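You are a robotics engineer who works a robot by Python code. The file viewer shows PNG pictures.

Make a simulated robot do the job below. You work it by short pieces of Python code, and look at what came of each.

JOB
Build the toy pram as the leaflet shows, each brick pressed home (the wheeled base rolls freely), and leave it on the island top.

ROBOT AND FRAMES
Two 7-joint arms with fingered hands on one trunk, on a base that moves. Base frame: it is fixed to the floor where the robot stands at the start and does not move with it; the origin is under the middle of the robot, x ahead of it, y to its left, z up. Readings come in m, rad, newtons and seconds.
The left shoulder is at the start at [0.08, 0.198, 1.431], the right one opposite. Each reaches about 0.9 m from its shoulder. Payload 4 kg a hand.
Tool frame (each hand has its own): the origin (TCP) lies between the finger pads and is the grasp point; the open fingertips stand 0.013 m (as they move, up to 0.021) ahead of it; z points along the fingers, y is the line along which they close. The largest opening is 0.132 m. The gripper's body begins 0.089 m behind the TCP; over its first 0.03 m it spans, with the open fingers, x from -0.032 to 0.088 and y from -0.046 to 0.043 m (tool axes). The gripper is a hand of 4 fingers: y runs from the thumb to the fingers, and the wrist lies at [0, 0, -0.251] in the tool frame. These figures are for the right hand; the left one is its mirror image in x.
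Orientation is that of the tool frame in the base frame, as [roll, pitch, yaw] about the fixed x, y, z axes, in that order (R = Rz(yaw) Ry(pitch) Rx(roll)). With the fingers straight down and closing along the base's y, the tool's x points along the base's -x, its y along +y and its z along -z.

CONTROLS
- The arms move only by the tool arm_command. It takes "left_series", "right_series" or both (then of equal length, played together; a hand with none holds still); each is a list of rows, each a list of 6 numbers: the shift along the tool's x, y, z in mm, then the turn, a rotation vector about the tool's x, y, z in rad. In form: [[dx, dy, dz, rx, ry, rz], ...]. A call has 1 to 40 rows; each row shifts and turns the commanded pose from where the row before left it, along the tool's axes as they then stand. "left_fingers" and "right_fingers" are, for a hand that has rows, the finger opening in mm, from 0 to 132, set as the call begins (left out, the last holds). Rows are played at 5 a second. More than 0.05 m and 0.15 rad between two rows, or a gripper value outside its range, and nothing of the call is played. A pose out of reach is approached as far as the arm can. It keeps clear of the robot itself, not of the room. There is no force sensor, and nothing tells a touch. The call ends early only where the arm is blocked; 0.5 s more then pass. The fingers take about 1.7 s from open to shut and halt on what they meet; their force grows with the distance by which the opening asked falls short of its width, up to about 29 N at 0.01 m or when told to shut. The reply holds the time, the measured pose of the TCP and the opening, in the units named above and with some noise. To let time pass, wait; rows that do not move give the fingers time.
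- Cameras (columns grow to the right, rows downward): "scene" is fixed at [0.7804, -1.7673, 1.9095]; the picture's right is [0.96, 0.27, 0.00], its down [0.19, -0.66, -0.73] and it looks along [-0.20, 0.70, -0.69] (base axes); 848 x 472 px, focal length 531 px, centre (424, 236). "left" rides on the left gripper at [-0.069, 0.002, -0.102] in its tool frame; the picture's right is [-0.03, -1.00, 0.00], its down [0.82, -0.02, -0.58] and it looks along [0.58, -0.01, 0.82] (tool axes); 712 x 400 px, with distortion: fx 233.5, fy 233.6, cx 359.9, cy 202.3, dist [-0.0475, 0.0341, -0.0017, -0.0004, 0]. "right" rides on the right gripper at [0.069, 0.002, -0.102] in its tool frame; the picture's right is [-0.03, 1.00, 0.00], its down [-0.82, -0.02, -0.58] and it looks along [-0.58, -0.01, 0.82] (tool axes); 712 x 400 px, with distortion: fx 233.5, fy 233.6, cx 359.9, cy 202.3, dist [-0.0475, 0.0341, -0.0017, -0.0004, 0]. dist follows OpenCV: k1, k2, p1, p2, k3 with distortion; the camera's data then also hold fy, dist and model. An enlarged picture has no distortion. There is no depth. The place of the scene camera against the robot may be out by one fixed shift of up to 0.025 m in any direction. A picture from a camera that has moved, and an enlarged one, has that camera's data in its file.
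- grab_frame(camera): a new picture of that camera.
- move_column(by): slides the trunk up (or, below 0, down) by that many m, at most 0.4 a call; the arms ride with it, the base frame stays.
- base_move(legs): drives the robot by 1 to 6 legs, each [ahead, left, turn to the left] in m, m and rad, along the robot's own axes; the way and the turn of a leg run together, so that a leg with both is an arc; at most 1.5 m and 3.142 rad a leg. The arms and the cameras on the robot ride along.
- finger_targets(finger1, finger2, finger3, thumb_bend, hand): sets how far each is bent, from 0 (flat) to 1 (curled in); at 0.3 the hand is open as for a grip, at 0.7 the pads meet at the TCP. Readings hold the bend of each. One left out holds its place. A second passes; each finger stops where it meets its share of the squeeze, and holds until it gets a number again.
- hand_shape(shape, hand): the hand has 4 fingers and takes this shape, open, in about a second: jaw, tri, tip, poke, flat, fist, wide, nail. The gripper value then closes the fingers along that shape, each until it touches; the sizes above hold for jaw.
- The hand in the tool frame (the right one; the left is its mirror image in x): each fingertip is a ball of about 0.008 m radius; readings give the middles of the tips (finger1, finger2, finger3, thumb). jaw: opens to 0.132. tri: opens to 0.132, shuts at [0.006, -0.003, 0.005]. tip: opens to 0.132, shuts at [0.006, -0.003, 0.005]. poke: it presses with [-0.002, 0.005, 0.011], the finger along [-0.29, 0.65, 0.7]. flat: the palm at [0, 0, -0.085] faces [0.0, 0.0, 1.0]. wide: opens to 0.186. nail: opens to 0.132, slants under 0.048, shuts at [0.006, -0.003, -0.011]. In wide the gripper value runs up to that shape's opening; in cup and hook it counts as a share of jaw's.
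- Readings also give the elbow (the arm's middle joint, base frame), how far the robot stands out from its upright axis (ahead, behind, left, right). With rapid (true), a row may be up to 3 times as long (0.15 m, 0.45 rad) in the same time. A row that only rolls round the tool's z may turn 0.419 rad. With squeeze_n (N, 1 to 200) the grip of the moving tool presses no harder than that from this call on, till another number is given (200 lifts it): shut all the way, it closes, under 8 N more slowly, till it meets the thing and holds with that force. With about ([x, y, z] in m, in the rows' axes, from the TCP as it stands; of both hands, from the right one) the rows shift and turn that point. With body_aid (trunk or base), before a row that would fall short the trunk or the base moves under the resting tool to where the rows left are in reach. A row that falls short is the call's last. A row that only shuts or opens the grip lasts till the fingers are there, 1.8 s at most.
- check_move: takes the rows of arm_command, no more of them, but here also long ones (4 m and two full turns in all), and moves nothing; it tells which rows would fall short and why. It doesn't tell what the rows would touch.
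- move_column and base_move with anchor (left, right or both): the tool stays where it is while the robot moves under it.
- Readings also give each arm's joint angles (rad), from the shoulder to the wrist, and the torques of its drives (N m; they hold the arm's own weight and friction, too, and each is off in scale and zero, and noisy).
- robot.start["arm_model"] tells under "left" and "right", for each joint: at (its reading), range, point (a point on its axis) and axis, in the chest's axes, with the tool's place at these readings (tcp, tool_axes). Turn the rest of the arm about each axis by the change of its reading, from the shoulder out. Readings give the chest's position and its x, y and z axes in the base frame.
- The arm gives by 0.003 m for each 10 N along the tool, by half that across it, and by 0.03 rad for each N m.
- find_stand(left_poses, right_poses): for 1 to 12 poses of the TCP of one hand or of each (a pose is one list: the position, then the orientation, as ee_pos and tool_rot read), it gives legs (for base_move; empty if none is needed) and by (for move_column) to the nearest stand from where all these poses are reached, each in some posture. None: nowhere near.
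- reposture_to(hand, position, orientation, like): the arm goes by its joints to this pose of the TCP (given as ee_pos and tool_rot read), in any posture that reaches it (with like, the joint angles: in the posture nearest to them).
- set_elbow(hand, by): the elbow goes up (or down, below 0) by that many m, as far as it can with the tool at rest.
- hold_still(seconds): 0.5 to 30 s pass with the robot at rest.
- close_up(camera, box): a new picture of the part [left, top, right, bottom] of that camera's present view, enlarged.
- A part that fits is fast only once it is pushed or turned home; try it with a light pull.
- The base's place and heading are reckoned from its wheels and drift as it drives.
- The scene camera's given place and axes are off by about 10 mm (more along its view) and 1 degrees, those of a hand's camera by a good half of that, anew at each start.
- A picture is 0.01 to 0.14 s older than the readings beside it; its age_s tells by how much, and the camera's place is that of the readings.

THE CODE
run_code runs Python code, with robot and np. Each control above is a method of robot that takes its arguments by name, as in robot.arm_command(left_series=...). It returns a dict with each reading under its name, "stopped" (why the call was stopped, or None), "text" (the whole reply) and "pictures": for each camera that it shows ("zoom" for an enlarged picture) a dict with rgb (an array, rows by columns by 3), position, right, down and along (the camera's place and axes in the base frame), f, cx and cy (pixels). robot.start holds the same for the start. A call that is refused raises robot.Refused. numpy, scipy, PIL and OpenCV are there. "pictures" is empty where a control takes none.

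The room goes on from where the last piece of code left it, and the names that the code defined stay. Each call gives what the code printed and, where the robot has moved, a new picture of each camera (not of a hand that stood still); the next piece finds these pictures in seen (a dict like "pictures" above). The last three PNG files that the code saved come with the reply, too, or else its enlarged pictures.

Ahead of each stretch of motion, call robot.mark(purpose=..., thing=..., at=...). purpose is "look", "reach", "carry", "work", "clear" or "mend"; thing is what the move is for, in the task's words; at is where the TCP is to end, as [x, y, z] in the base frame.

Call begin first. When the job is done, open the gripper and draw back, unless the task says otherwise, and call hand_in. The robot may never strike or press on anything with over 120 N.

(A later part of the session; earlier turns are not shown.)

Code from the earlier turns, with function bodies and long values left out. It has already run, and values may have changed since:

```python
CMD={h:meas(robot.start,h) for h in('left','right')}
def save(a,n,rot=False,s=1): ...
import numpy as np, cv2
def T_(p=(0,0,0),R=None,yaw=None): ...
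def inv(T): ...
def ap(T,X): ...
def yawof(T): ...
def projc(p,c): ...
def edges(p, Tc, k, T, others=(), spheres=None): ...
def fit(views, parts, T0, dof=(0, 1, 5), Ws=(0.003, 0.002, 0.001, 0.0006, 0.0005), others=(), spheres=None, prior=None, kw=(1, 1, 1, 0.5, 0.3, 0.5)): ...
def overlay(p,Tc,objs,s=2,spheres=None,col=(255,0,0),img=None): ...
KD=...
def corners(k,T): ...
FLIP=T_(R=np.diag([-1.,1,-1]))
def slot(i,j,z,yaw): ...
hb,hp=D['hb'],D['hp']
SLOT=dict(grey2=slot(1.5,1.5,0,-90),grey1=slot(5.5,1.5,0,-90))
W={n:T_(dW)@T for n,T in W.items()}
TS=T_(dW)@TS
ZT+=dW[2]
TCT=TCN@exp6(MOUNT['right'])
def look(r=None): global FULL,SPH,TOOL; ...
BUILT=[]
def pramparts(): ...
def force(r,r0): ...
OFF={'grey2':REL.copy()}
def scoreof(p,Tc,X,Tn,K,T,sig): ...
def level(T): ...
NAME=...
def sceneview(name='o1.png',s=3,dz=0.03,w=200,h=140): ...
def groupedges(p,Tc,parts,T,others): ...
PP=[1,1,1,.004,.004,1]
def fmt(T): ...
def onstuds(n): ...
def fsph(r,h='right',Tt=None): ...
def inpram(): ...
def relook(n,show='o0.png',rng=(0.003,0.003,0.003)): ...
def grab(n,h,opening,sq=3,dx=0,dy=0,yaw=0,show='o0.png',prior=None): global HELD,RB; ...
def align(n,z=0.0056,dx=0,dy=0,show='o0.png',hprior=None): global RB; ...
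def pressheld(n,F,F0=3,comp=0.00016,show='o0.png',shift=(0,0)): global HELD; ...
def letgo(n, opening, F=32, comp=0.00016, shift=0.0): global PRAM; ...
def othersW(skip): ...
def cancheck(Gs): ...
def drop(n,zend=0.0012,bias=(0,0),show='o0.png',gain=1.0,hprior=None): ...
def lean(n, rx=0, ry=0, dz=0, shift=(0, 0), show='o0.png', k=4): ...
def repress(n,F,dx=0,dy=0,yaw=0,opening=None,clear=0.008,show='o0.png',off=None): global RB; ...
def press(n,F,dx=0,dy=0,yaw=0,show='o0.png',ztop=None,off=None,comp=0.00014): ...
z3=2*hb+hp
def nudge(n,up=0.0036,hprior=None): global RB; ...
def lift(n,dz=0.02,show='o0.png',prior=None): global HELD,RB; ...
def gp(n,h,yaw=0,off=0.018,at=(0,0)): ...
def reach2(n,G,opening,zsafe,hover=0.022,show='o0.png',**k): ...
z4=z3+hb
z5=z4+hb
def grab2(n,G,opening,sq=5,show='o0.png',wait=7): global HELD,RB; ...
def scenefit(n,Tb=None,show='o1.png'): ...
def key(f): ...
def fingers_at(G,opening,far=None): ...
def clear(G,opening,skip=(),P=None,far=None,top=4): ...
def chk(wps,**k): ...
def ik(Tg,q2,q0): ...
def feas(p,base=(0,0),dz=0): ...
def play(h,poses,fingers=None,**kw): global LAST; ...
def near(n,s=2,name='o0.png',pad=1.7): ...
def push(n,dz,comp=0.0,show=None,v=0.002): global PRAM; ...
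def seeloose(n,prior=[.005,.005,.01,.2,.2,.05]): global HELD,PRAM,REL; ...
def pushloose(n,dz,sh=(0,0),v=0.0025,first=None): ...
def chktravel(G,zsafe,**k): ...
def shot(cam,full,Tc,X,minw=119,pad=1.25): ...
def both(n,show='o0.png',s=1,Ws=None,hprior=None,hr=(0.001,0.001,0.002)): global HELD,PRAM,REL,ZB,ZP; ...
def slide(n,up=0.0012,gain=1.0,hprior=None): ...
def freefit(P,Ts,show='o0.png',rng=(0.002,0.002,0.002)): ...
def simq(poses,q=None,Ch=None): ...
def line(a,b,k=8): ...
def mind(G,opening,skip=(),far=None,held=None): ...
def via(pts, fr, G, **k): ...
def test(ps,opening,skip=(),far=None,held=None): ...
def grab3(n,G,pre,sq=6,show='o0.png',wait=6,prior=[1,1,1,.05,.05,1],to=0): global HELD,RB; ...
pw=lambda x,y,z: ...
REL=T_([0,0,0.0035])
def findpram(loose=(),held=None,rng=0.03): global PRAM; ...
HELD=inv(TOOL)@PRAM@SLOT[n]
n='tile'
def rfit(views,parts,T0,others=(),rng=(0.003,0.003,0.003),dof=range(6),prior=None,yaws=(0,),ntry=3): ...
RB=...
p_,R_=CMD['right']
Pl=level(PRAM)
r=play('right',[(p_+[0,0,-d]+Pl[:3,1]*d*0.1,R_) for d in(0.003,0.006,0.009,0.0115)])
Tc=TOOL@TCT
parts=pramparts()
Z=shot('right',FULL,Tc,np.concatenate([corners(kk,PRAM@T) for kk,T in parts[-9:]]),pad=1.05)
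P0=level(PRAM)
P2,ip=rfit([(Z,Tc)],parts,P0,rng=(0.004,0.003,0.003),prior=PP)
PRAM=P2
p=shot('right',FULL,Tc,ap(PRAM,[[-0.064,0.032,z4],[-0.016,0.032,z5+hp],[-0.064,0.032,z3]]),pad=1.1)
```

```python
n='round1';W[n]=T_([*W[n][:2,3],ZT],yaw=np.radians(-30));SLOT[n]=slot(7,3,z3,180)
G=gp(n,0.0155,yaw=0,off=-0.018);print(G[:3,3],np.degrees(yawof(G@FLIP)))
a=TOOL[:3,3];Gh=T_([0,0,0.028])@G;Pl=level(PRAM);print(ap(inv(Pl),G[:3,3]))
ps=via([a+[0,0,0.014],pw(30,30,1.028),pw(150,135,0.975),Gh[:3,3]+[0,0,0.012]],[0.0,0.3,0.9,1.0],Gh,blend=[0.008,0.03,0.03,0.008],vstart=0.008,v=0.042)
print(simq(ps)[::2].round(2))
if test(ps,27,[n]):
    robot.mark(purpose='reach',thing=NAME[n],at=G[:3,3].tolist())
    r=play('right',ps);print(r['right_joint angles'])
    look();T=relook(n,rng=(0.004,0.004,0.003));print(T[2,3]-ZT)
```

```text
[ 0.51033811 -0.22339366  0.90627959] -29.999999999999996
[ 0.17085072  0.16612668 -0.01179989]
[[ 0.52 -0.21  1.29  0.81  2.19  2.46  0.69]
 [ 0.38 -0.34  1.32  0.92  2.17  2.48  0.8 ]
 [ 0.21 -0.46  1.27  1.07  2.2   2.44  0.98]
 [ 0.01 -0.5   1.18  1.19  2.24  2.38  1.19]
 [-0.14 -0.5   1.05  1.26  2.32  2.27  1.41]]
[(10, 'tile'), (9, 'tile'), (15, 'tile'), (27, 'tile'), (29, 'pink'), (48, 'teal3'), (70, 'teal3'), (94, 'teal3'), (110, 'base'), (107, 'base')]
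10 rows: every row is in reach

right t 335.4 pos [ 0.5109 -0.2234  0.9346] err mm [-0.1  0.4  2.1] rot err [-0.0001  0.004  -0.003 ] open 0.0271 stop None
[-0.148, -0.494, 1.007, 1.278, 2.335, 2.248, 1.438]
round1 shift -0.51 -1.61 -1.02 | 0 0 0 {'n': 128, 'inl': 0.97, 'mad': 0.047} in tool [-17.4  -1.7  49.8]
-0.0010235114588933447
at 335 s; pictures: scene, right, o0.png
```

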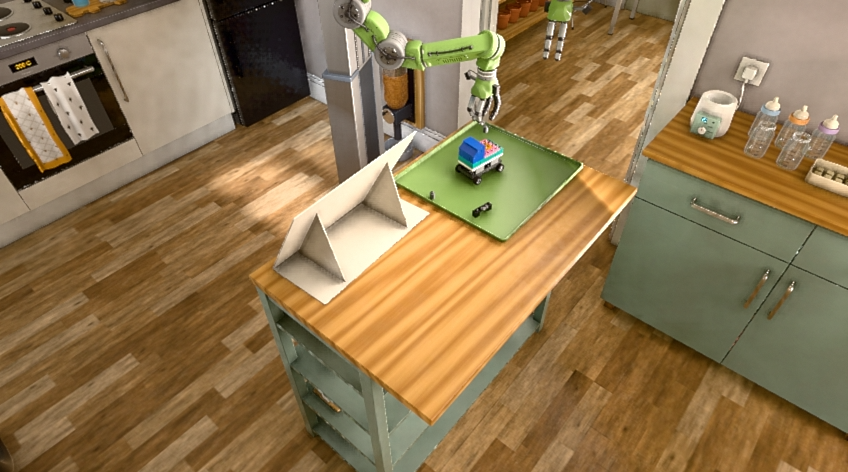

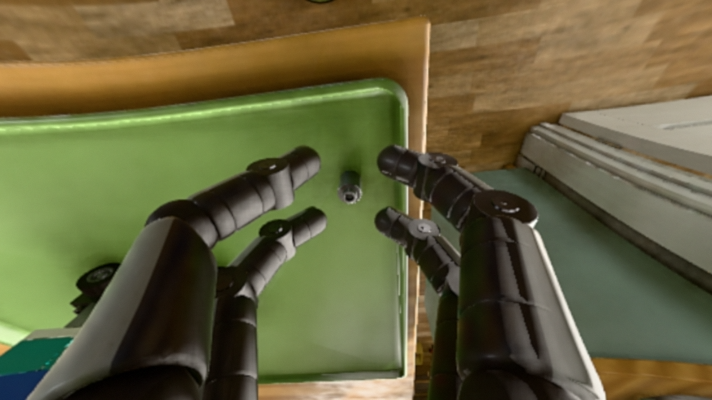

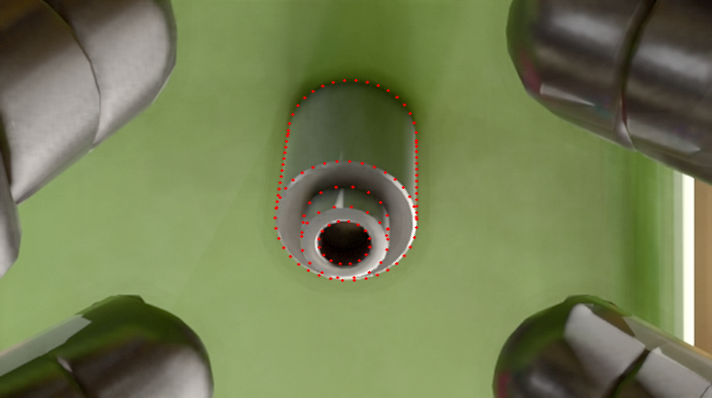

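```python
def ontray(n,dz=-0.0003):
    c=(TOOL@TCT)[:3,3];p=W[n][:3,3]+[0,0,0.012];t=(ZT+dz+0.012-c[2])/(p[2]-c[2]);W[n][:3,3]=c+t*(p-c)-[0,0,0.012]
ontray(n)
grab3(n,gp(n,0.0155,yaw=0,off=-0.018,at=(0,0.0004)),21,sq=3,show='o1.png',wait=3,to=11,prior=[1,1,1,.03,.03,1])
ok=lift(n,0.016,prior=[1,1,1,.05,.05,1])
```

```text
right t 336.7 pos [ 0.5089 -0.2236  0.9073] err mm [-0.4  0.8  3.4] rot err [ 0.0033  0.0003 -0.004 ] open 0.0208 stop None
tips [[18.9, 18.2, 4.1], [-17.6, 17.9, 4.4], [-17.8, -17.8, 5.4], [17.4, -18.8, 5.0]]
right t 338.4 pos [ 0.5087 -0.2235  0.9077] err mm [-0.6  0.9  3.8] rot err [ 0.0033  0.0003 -0.004 ] open 0.011 stop None
force 0.5 tips [[18.3, 12.6, 5.0], [-18.0, 14.4, 6.4], [-17.9, -14.8, 6.9], [18.4, -13.0, 4.9]]
held -18.55 -0.25 21.32 | 5 -2 -2 {'n': 101, 'inl': 0.96, 'mad': 0.087}
right t 339.5 pos [ 0.508  -0.2227  0.9213] err mm [-1.3  1.7  1.4] rot err [ 0.0033  0.0003 -0.004 ] open 0.0118 stop None
tips [[18.3, 12.6, 5.0], [-18.1, 15.3, 4.7], [-17.7, -13.9, 4.8], [18.4, -13.0, 4.9]]
POOR FIT
held True scores 0.52 / on the tray 0.12
held -18.85 0.39 21.27 | -7 -7 -2 {'n': 97, 'inl': 0.98, 'mad': 0.091}
at 340 s; pictures: scene, right, o1.png, o0.png
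```

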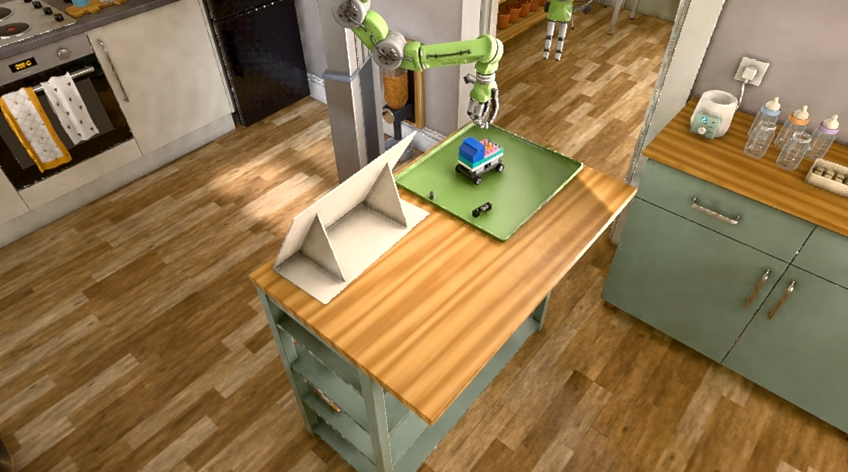

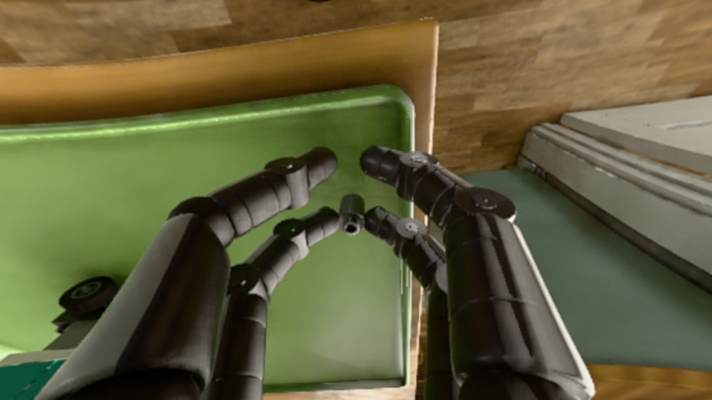

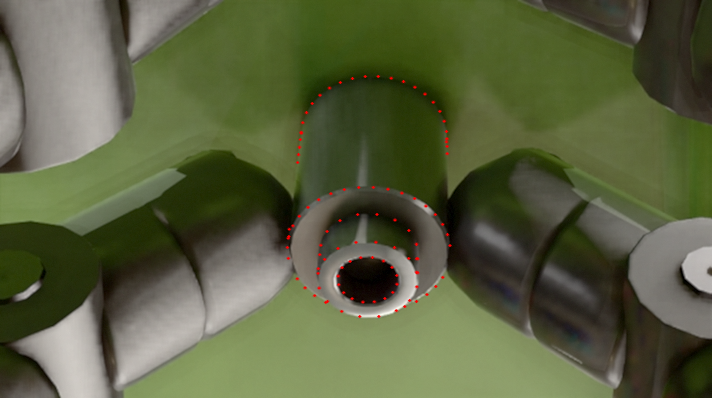

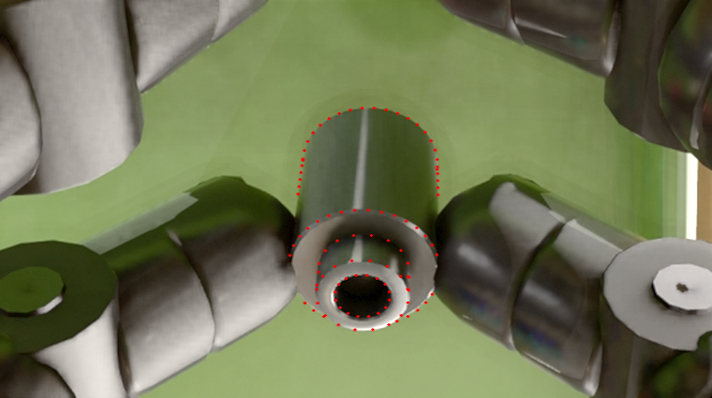

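```python
Pl=level(PRAM);Gt=Pl@SLOT[n]@T_([-0.003,0,0.0125])@inv(HELD);print(Gt[:3,3],np.degrees(yawof(Gt@FLIP)),ap(inv(Pl),Gt[:3,3]))
a=TOOL[:3,3]
ps=via([np.r_[a[:2]+0.3*(Gt[:2,3]-a[:2]),0.995],Gt[:3,3]+[0,0,0.008]],[0.4,0.98],Gt,blend=[0.04,0.007],v=0.03,vstart=0.008,acc=0.012)
print(simq(ps)[::2].round(2))
if test(ps,12,held=n):
    robot.mark(purpose='carry',thing=NAME[n],at=(Pl@SLOT[n]@inv(HELD))[:3,3].tolist())
    r=play('right',ps);RB=r;print(r['right_joint angles'],(np.array(r['right_fingertips'])*1000).round(1).tolist())
    del W[n];look();findpram(held=n);HR=[1,1,1,.05,.05,1];both(n,hprior=HR,s=1.5)
    zq=sceneview('o1.png',s=3,dz=0.06,w=220,h=130)
```

```text
[ 0.57702282 -0.37950492  0.99678408] -123.67870952330368 [0.077693   0.02421397 0.0787046 ]
[[-0.13 -0.5   1.01  1.25  2.37  2.19  1.51]
 [-0.08 -0.49  1.06  1.25  2.3   2.31  1.63]
 [-0.02 -0.47  1.11  1.24  2.22  2.42  1.75]
 [ 0.05 -0.42  1.12  1.22  2.17  2.49  1.89]
 [ 0.12 -0.34  1.08  1.19  2.15  2.52  2.05]
 [ 0.2  -0.25  1.03  1.16  2.14  2.54  2.22]
 [ 0.25 -0.16  0.96  1.14  2.13  2.55  2.4 ]]
[(105, 'base'), (104, 'base'), (104, 'base'), (102, 'base'), (95, 'base'), (86, 'teal3'), (73, 'teal3'), (58, 'teal3'), (43, 'teal3'), (28, 'teal3'), (17, 'teal3'), (15, 'teal3'), (11, 'pink'), (4, 'pink')]
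14 rows: every row is in reach

right t 343.0 pos [ 0.5761 -0.3811  0.9988] err mm [-1.6 -1.2  3.8] rot err [-0.0058  0.003   0.001 ] open 0.0112 stop None
[0.26, -0.152, 0.937, 1.157, 2.128, 2.541, 2.452] [[18.3, 12.6, 5.0], [-18.2, 13.9, 5.4], [-17.7, -13.9, 4.8], [18.4, -13.0, 4.9]]
roll search: dx -3 dy 2 mm, score 0.314; next best 0.196 at -10
pram shift 1.34 -0.88 -0.23 | 1 -1 -0 {'n': 2046, 'inl': 0.79, 'mad': 0.123}
held -18.64 0.01 21.42 | -4 7 -2 {'n': 95, 'inl': 0.95, 'mad': 0.088}
round1 from its seat: -3.53 1.01 14.61 | -4 5 3
at 343 s; pictures: scene, right, o0.png, o1.png
```

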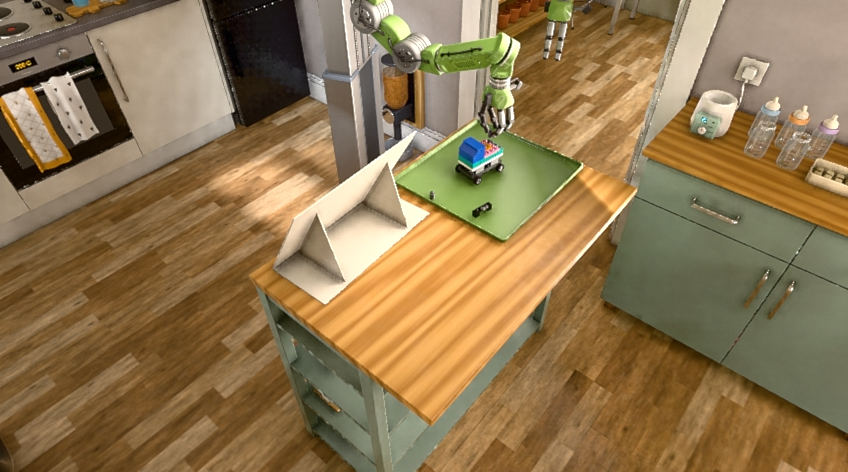

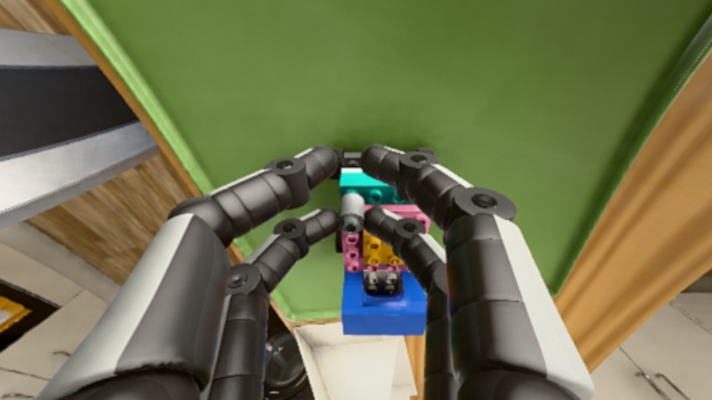

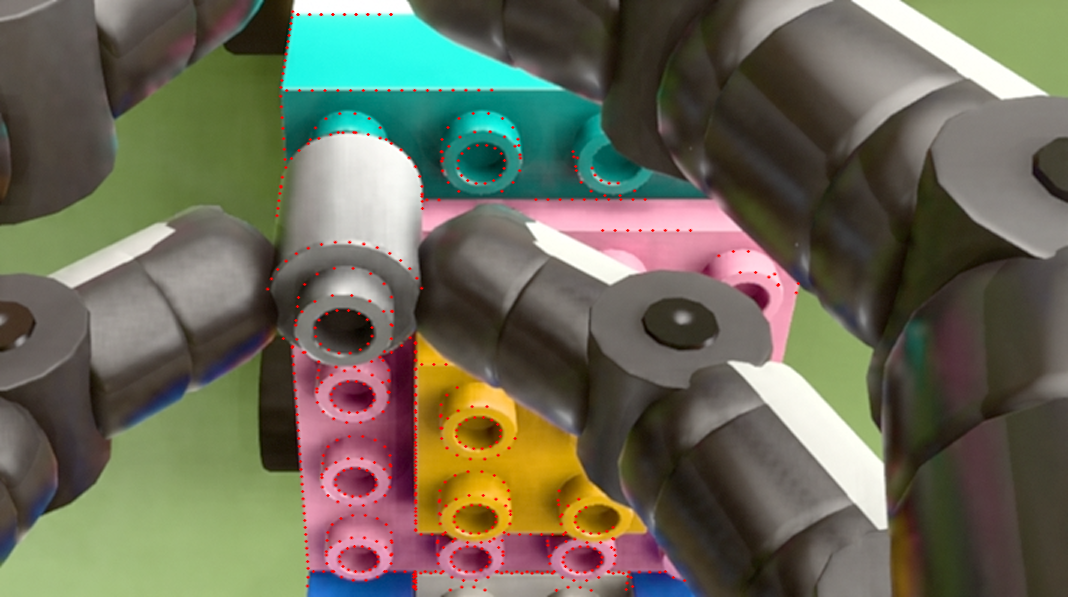

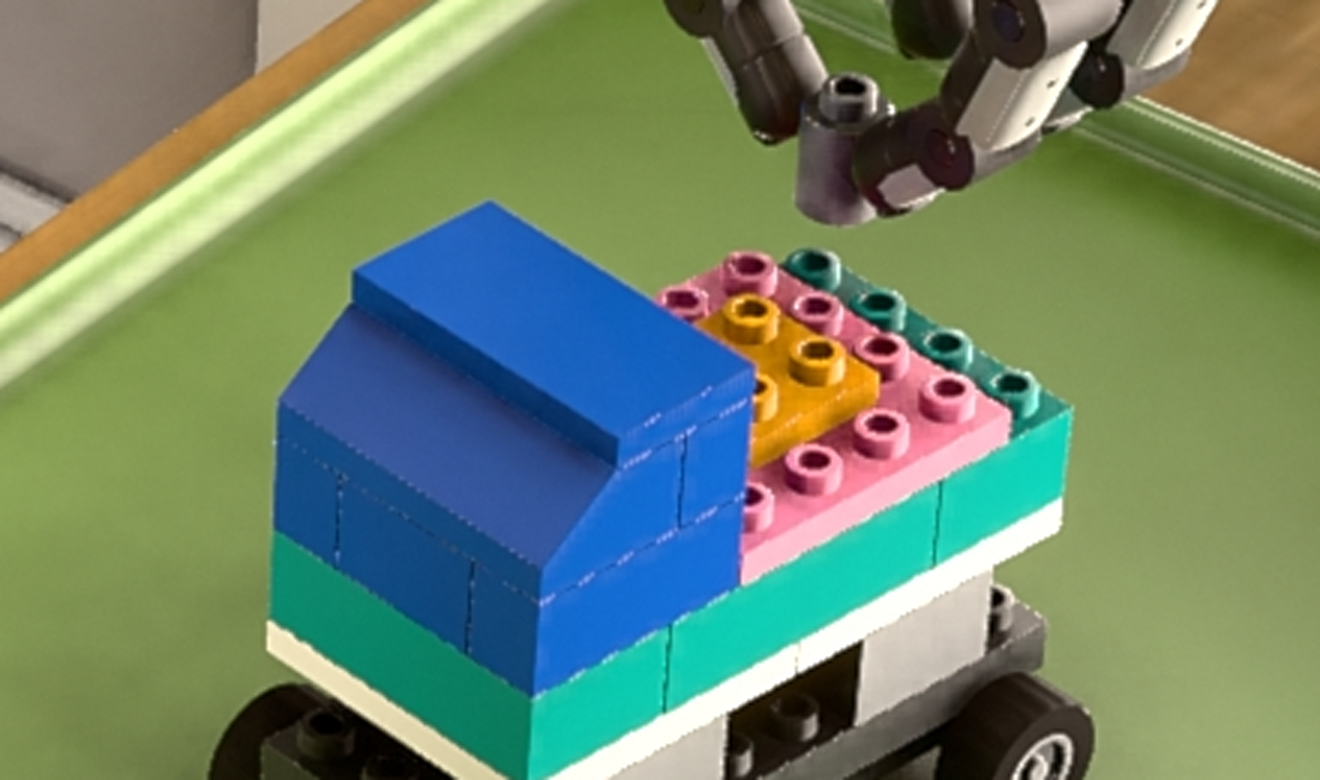

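```python
TSC=TS.copy()
def stereo(n,show='o1.png',prior=None,Tb=None,s=3):
    global HELD,REL,TSC
    F=robot.grab_frame(camera='scene')['pictures']['scene'];Tb=TOOL@HELD if Tb is None else Tb;k=KD[n];Tc=TOOL@TCT
    z=shot('scene',F,TS,np.array([PRAM[:3,3]+[0,0,0.055]]),minw=142)
    parts=[q for q,m in zip(pramparts(),['base']+BUILT) if m!=n];X,Tn,K=groupedges(z,TSC,parts,PRAM,[(k,Tb)])
    g=np.arange(-0.005,0.0051,0.001);_,a,b=max((float(scoreof(z,TSC@T_([a,b,0]),X,Tn,K,PRAM,1.0).mean()),a,b) for a in g for b in g);C=TSC@T_([a,b,0])
    P,ip=fit([(z,C)],parts,PRAM,dof=(0,1,5),Ws=(0.0012,0.001,0.001),others=[(k,Tb)],spheres=SPH,prior=[1,1,1,1,1,0.004]);C=PRAM@inv(P)@C
    pw=[(kk,PRAM@T) for kk,T in parts];zb=shot('right',FULL,Tc,corners(k,Tb),pad=1.25)
    T,ib=fit([(zb,Tc),(z,C)],[(k,np.eye(4))],Tb,dof=range(5 if k=='round' else 6),Ws=(0.001,0.0008,0.0006,0.0005),others=pw,spheres=SPH,prior=prior)
    # the scene view alone, free along the hand camera's ray
    ray=T[:3,3]+[0,0,0.01]-Tc[:3,3];ray/=np.linalg.norm(ray);X,Tn,K=edges(z,C,k,T,pw,SPH)
    ds=np.arange(-0.003,0.00301,0.00025);sc=[float(scoreof(z,C,X,Tn,K,T_(ray*d)@T,1.0).mean()) for d in ds];d=ds[int(np.argmax(sc))]
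    HELD=inv(TOOL)@T;REL=inv(PRAM@SLOT[n])@T;print('two views:',fmt(REL),ib,'| scene best along the ray %.2f mm ->'%(d*1000),fmt(inv(PRAM@SLOT[n])@T_(ray*d)@T))
    if show:
        a=overlay(z,C,pw+[(k,T)],spheres=SPH,s=s);c=(projc(z,ap(inv(C),T[:3,3][None]))[0]*s).astype(int);save(a[max(0,c[1]-200):c[1]+160,max(0,c[0]-280):c[0]+280],show,s=2)
stereo(n,prior=HR,show='o2.png')
align(n,z=0.0056,dx=-0.0008,hprior=HR,show=None);stereo(n,prior=HR);near(n,pad=2.2)
```

```text
two views: -4.12 1.05 15.43 | -6 -1 3 {'n': 194, 'inl': 0.69, 'mad': 0.144} | scene best along the ray 0.50 mm -> -3.81 1.03 15.03 | -6 -1 3
right t 344.1 pos [ 0.574  -0.381   0.9875] err mm [-1.   1.   2.3] rot err [ 0.0026  0.0017 -0.0043] open 0.0112 stop None
pram shift 0.56 0.61 -0.58 | 1 -1 -0 {'n': 1923, 'inl': 0.82, 'mad': 0.11}
held -18.55 -0.11 21.36 | -4 9 -2 {'n': 94, 'inl': 0.93, 'mad': 0.079}
round1 from its seat: -1.25 -0.24 3.97 | 0 14 -4
two views: -1.54 -0.21 4.36 | 2 15 -4 {'n': 189, 'inl': 0.65, 'mad': 0.141} | scene best along the ray -1.00 mm -> -2.14 -0.16 5.15 | 2 15 -4
at 344 s; pictures: scene, right, o2.png, o1.png, o0.png
```

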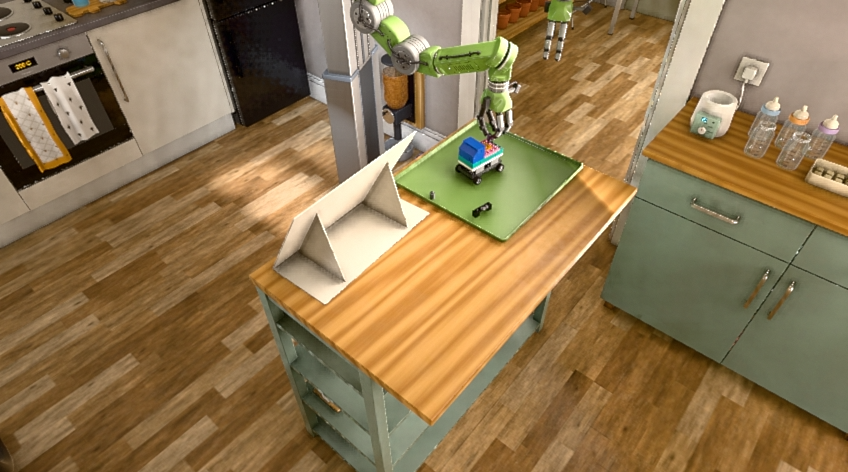

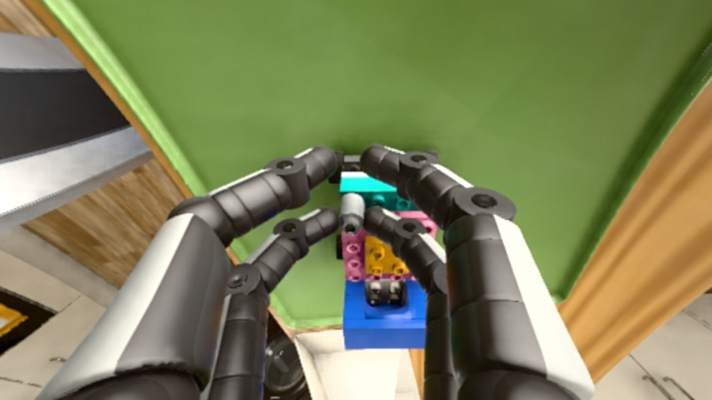

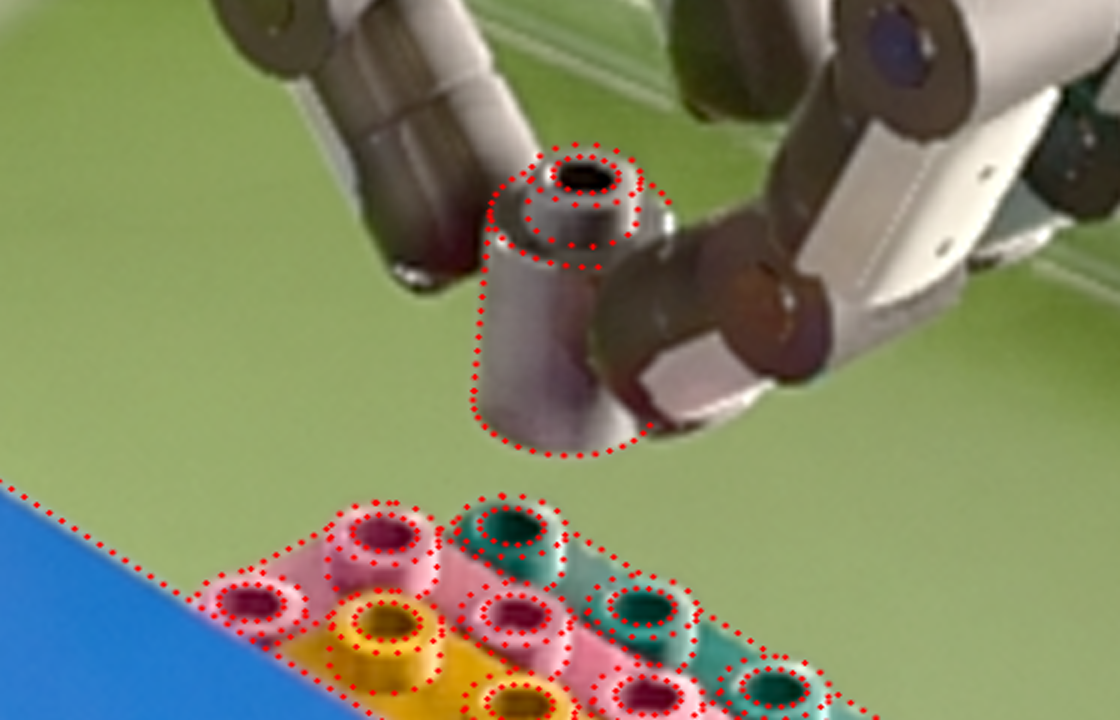

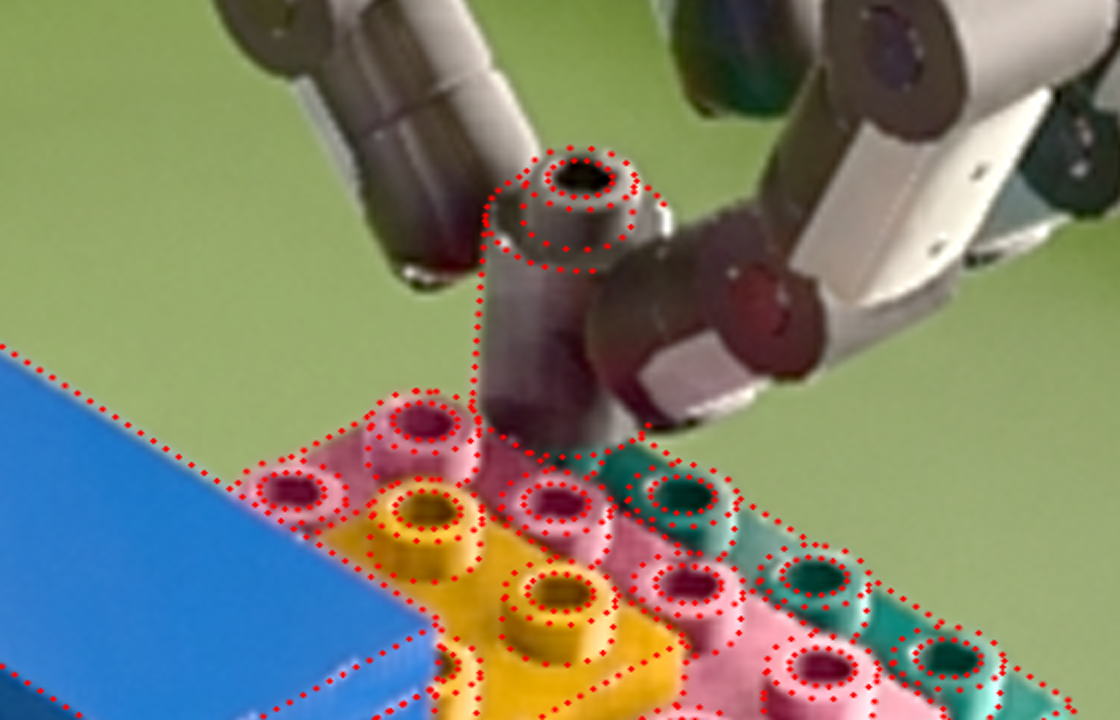

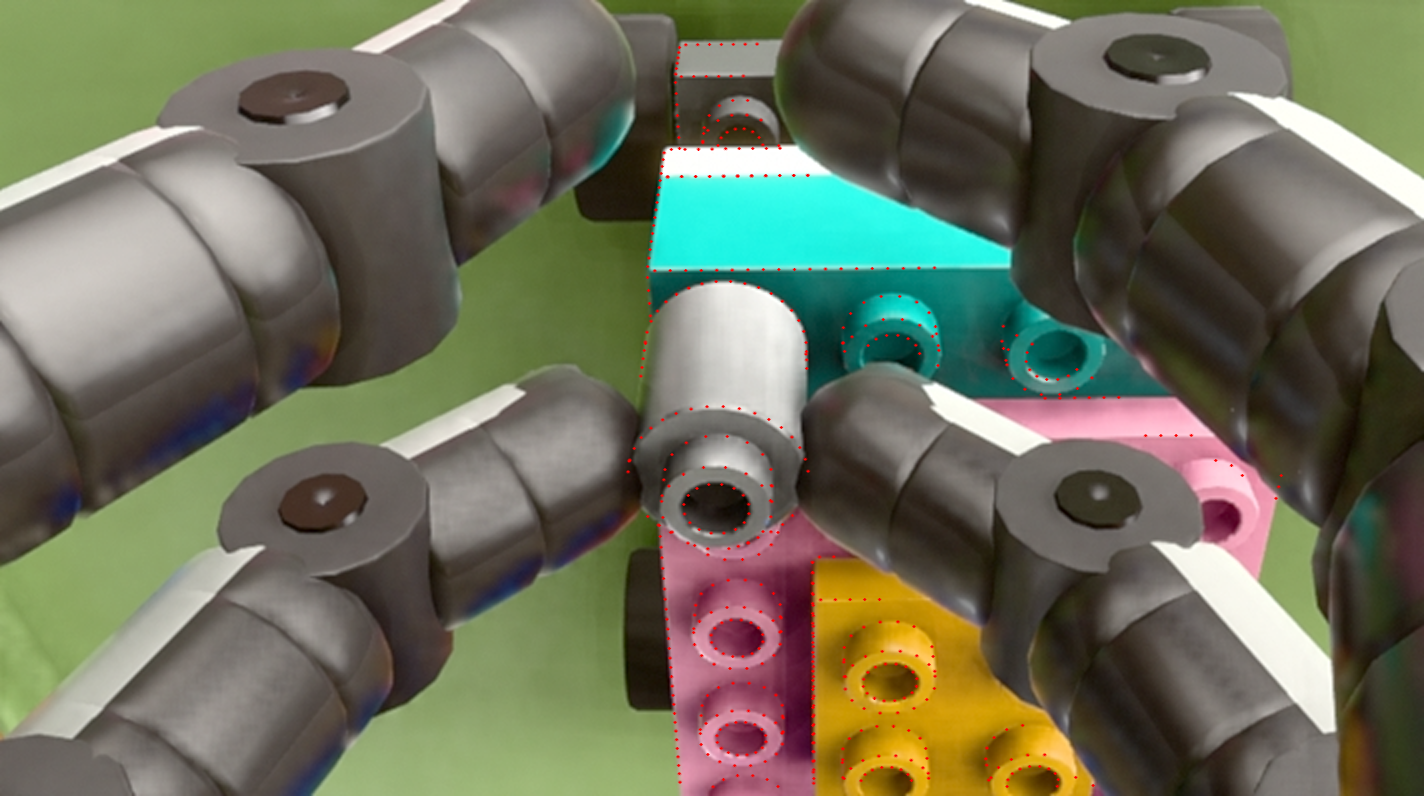

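```python
S=level(PRAM)@SLOT[n];p_,R_=CMD['right'];sh=S[:3,0]*0.0019+S[:3,1]*0.0002
r=play('right',[(p_+sh+[0,0,0.0003],R_),(p_+sh+[0,0,-0.001],R_),(p_+sh+[0,0,-0.0024],R_)]);print('force',force(r,RB))
look();findpram(held=n);both(n,hprior=HR,show=None);stereo(n,prior=HR);near(n,pad=2.2)
```

```text
right t 345.1 pos [ 0.5745 -0.3834  0.9854] err mm [0.4 0.3 2.6] rot err [ 0.0032 -0.0011 -0.0043] open 0.0116 stop None
force 0.7
roll search: dx 0 dy -2 mm, score 0.291; next best 0.145 at -10
pram shift 0.08 0.92 -0.51 | 1 -2 -2 {'n': 1932, 'inl': 0.81, 'mad': 0.122}
held -18.47 -0.05 20.94 | -1 16 -2 {'n': 95, 'inl': 0.97, 'mad': 0.079}
round1 from its seat: 0.53 -0.00 2.34 | -2 22 -3
two views: -0.07 0.07 3.19 | -5 19 -3 {'n': 182, 'inl': 0.68, 'mad': 0.139} | scene best along the ray -0.50 mm -> -0.37 0.09 3.58 | -5 19 -3
at 345 s; pictures: scene, o1.png, o0.png
```

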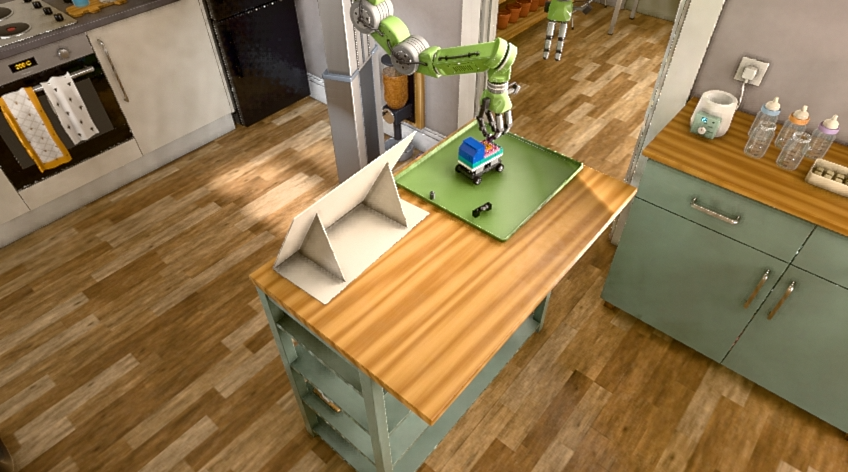

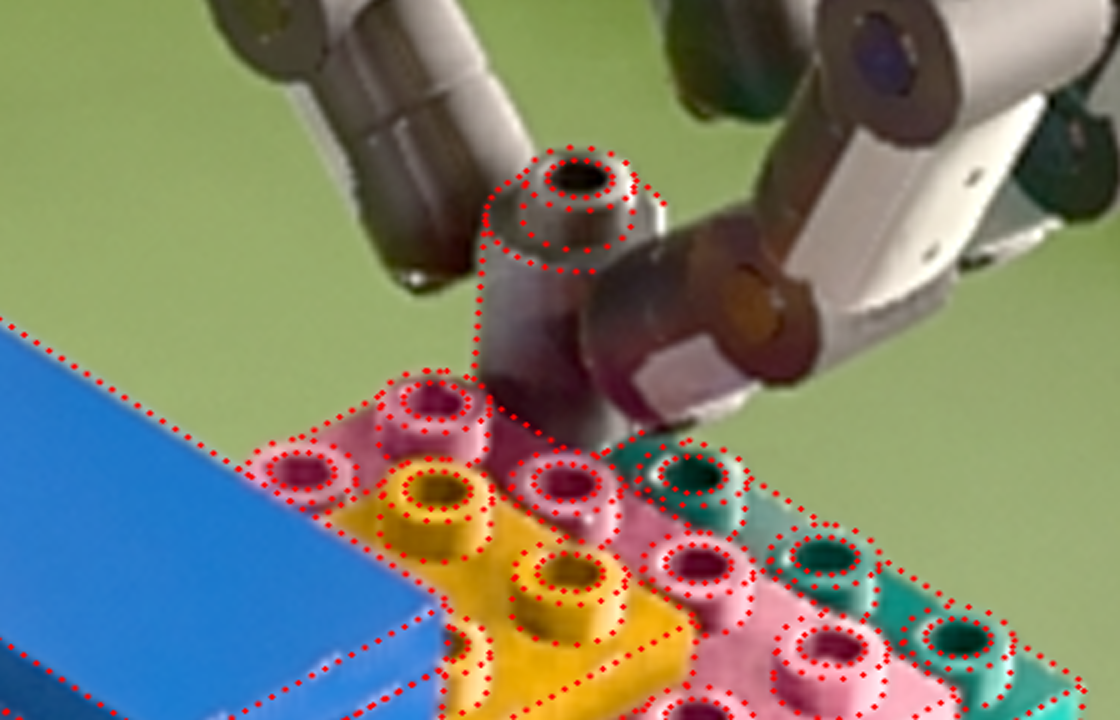

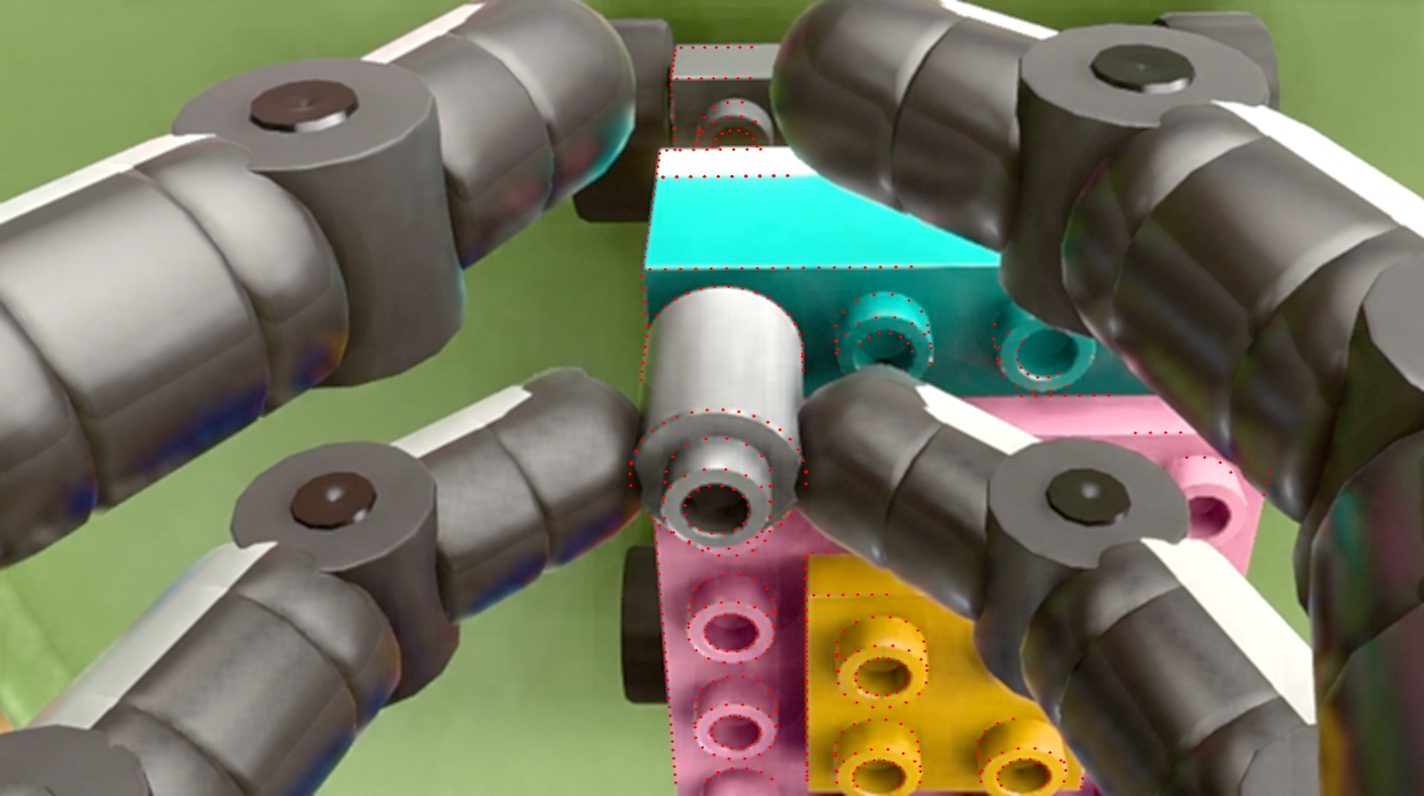

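```python
robot.mark(purpose='work',thing=NAME[n],at=(TOOL[:3,3]-[0,0,0.003]).tolist())
p_,R_=CMD['right']
r=play('right',[(p_+[0,0,-d],R_) for d in(0.0015,0.003,0.0042)]);print('force',force(r,RB),(np.array(r['right_fingertips'])*1000).round(1).tolist())
look();findpram(held=n);HR2=[1,1,1,.1,.1,1];both(n,hprior=HR2,show=None);stereo(n,prior=HR2);near(n,pad=2.2)
```

```text
right t 346.1 pos [ 0.5728 -0.3838  0.9819] err mm [-1.3 -0.1  3.3] rot err [ 0.0015  0.0001 -0.0023] open 0.0112 stop None
force 3.2 [[18.3, 12.6, 5.0], [-18.2, 13.9, 5.4], [-17.6, -13.6, 4.5], [18.4, -13.0, 4.9]]
roll search: dx 0 dy 0 mm, score 0.330; next best 0.143 at 7
pram shift -0.77 0.50 0.19 | 1 -2 2 {'n': 1895, 'inl': 0.82, 'mad': 0.116}
held -18.16 0.11 20.71 | -4 34 -2 {'n': 75, 'inl': 0.97, 'mad': 0.113}
round1 from its seat: 0.20 -0.00 -0.82 | 2 39 -2
two views: -0.42 0.09 -0.19 | 6 43 -2 {'n': 158, 'inl': 0.72, 'mad': 0.173} | scene best along the ray 0.00 mm -> -0.42 0.09 -0.19 | 6 43 -2
at 346 s; pictures: scene, right, o1.png, o0.png
```

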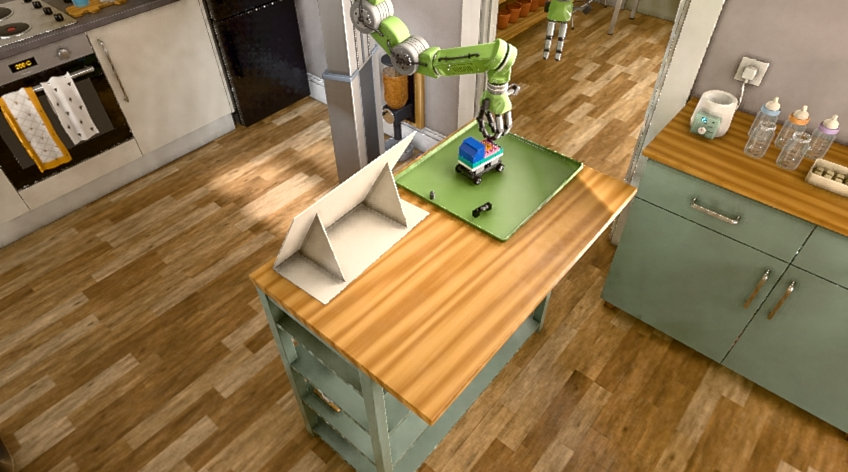

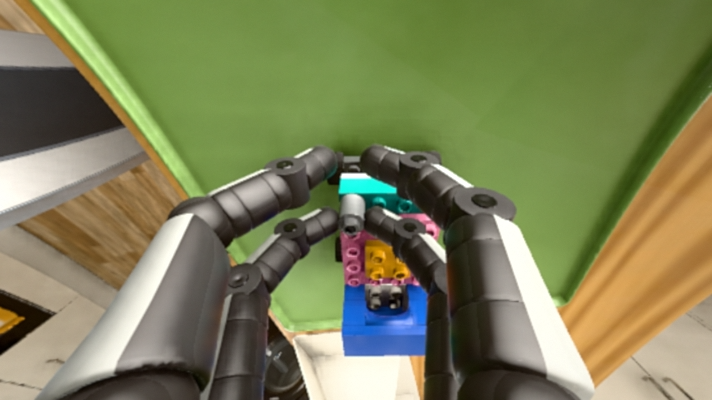

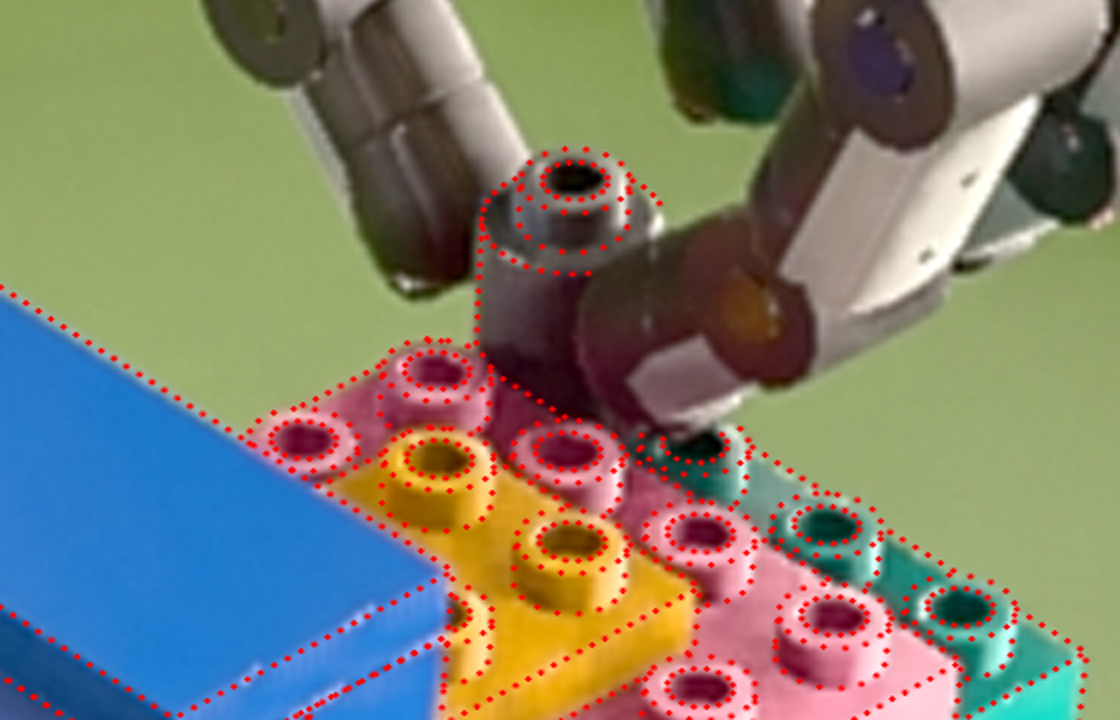

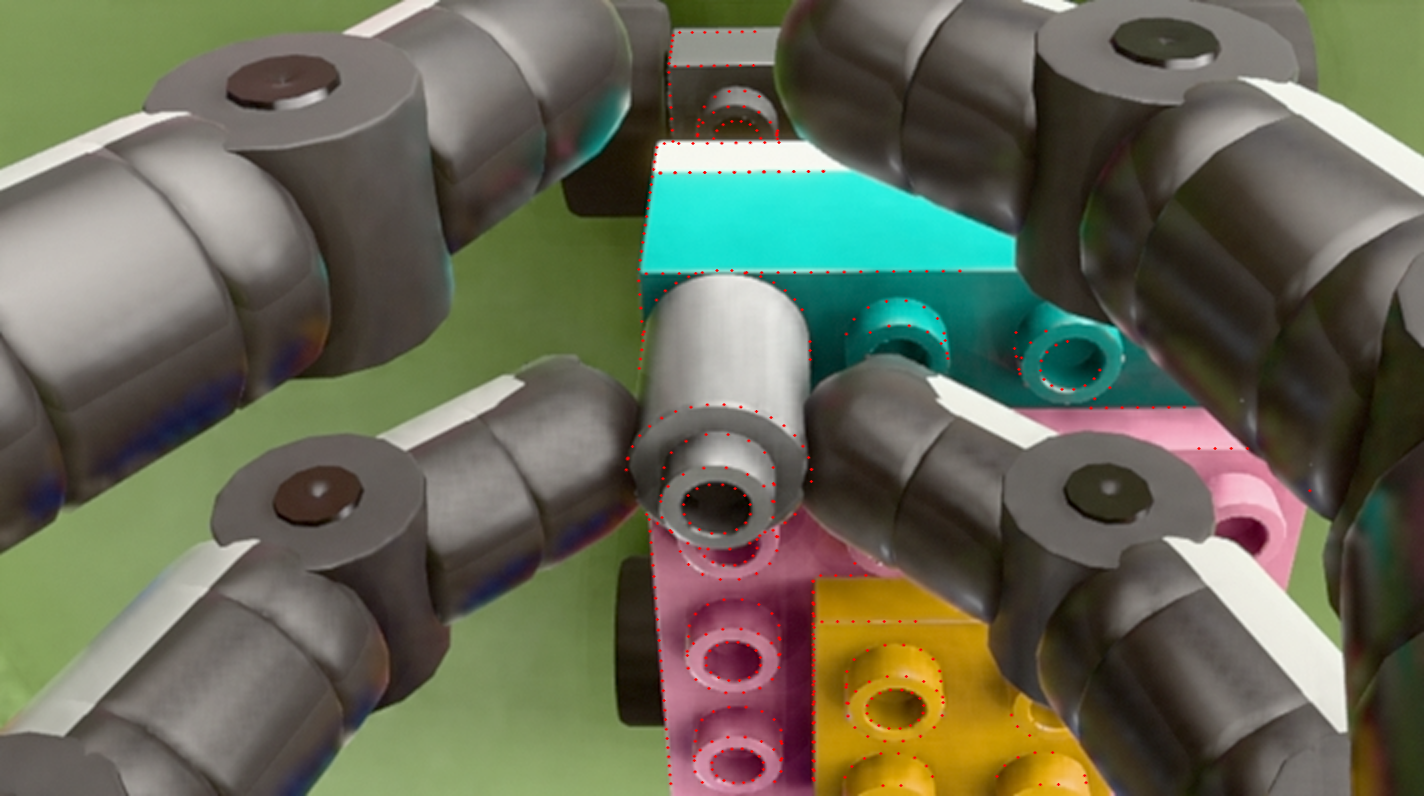

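```python
p_,R_=CMD['right']
r=play('right',[(p_+[0,0,-d],R_) for d in(0.0012,0.0024)]);print('force',force(r,RB),(np.array(r['right_fingertips'])*1000).round(1).tolist())
look();findpram(held=n)
def postcheck(n,name='o0.png'):
    global PRAM
    Tc=TOOL@TCT;parts=[q for q,m in zip(pramparts(),['base']+BUILT) if m!=n];Tb=level(PRAM)@SLOT[n];k=KD[n]
    X=ap(PRAM@SLOT[n],[[0,0,0],[0,0,0.023],[0,0,-0.01]]);z=shot('right',FULL,Tc,X,minw=119);Z=shot('right',FULL,Tc,np.concatenate([corners(kk,PRAM@T) for kk,T in parts[5:]]),pad=1.05)
    PRAM,ip=rfit([(z,Tc),(Z,Tc)],parts,level(PRAM),others=[(k,Tb)],rng=(0.002,0.002,0.002),prior=PP)
    T,ib=rfit([(z,Tc)],[(k,np.eye(4))],PRAM@SLOT[n],rng=(0,0,0.001),dof=(1,2,3,4),prior=[1,1,1,.1,.1,1]);print('on its stud:',fmt(inv(PRAM@SLOT[n])@T),ib,ip)
    save(overlay(z,Tc,[(kk,PRAM@T_) for kk,T_ in parts]+[(k,PRAM@SLOT[n])],spheres=SPH,s=2),name);return T
T=postcheck(n);stereo(n,prior=HR2,Tb=T)
```

```text
right t 347.0 pos [ 0.573  -0.3818  0.9811] err mm [-1.1  1.9  4.9] rot err [-0.0029  0.0006 -0.0023] open 0.0112 stop None
force 5.0 [[18.3, 12.6, 5.0], [-18.4, 12.9, 4.9], [-17.6, -13.6, 4.5], [18.4, -13.0, 4.9]]
roll search: dx 0 dy 2 mm, score 0.303; next best 0.114 at -10
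on its stud: 0.00 -0.01 -0.45 | -1 12 -0 {'n': 99, 'inl': 0.91, 'mad': 0.104} {'n': 1279, 'inl': 0.78, 'mad': 0.144}
two views: -0.38 0.05 -0.32 | 1 24 -0 {'n': 158, 'inl': 0.75, 'mad': 0.137} | scene best along the ray -0.75 mm -> -0.84 0.08 0.28 | 1 24 -0
at 347 s; pictures: scene, o0.png, o1.png
```

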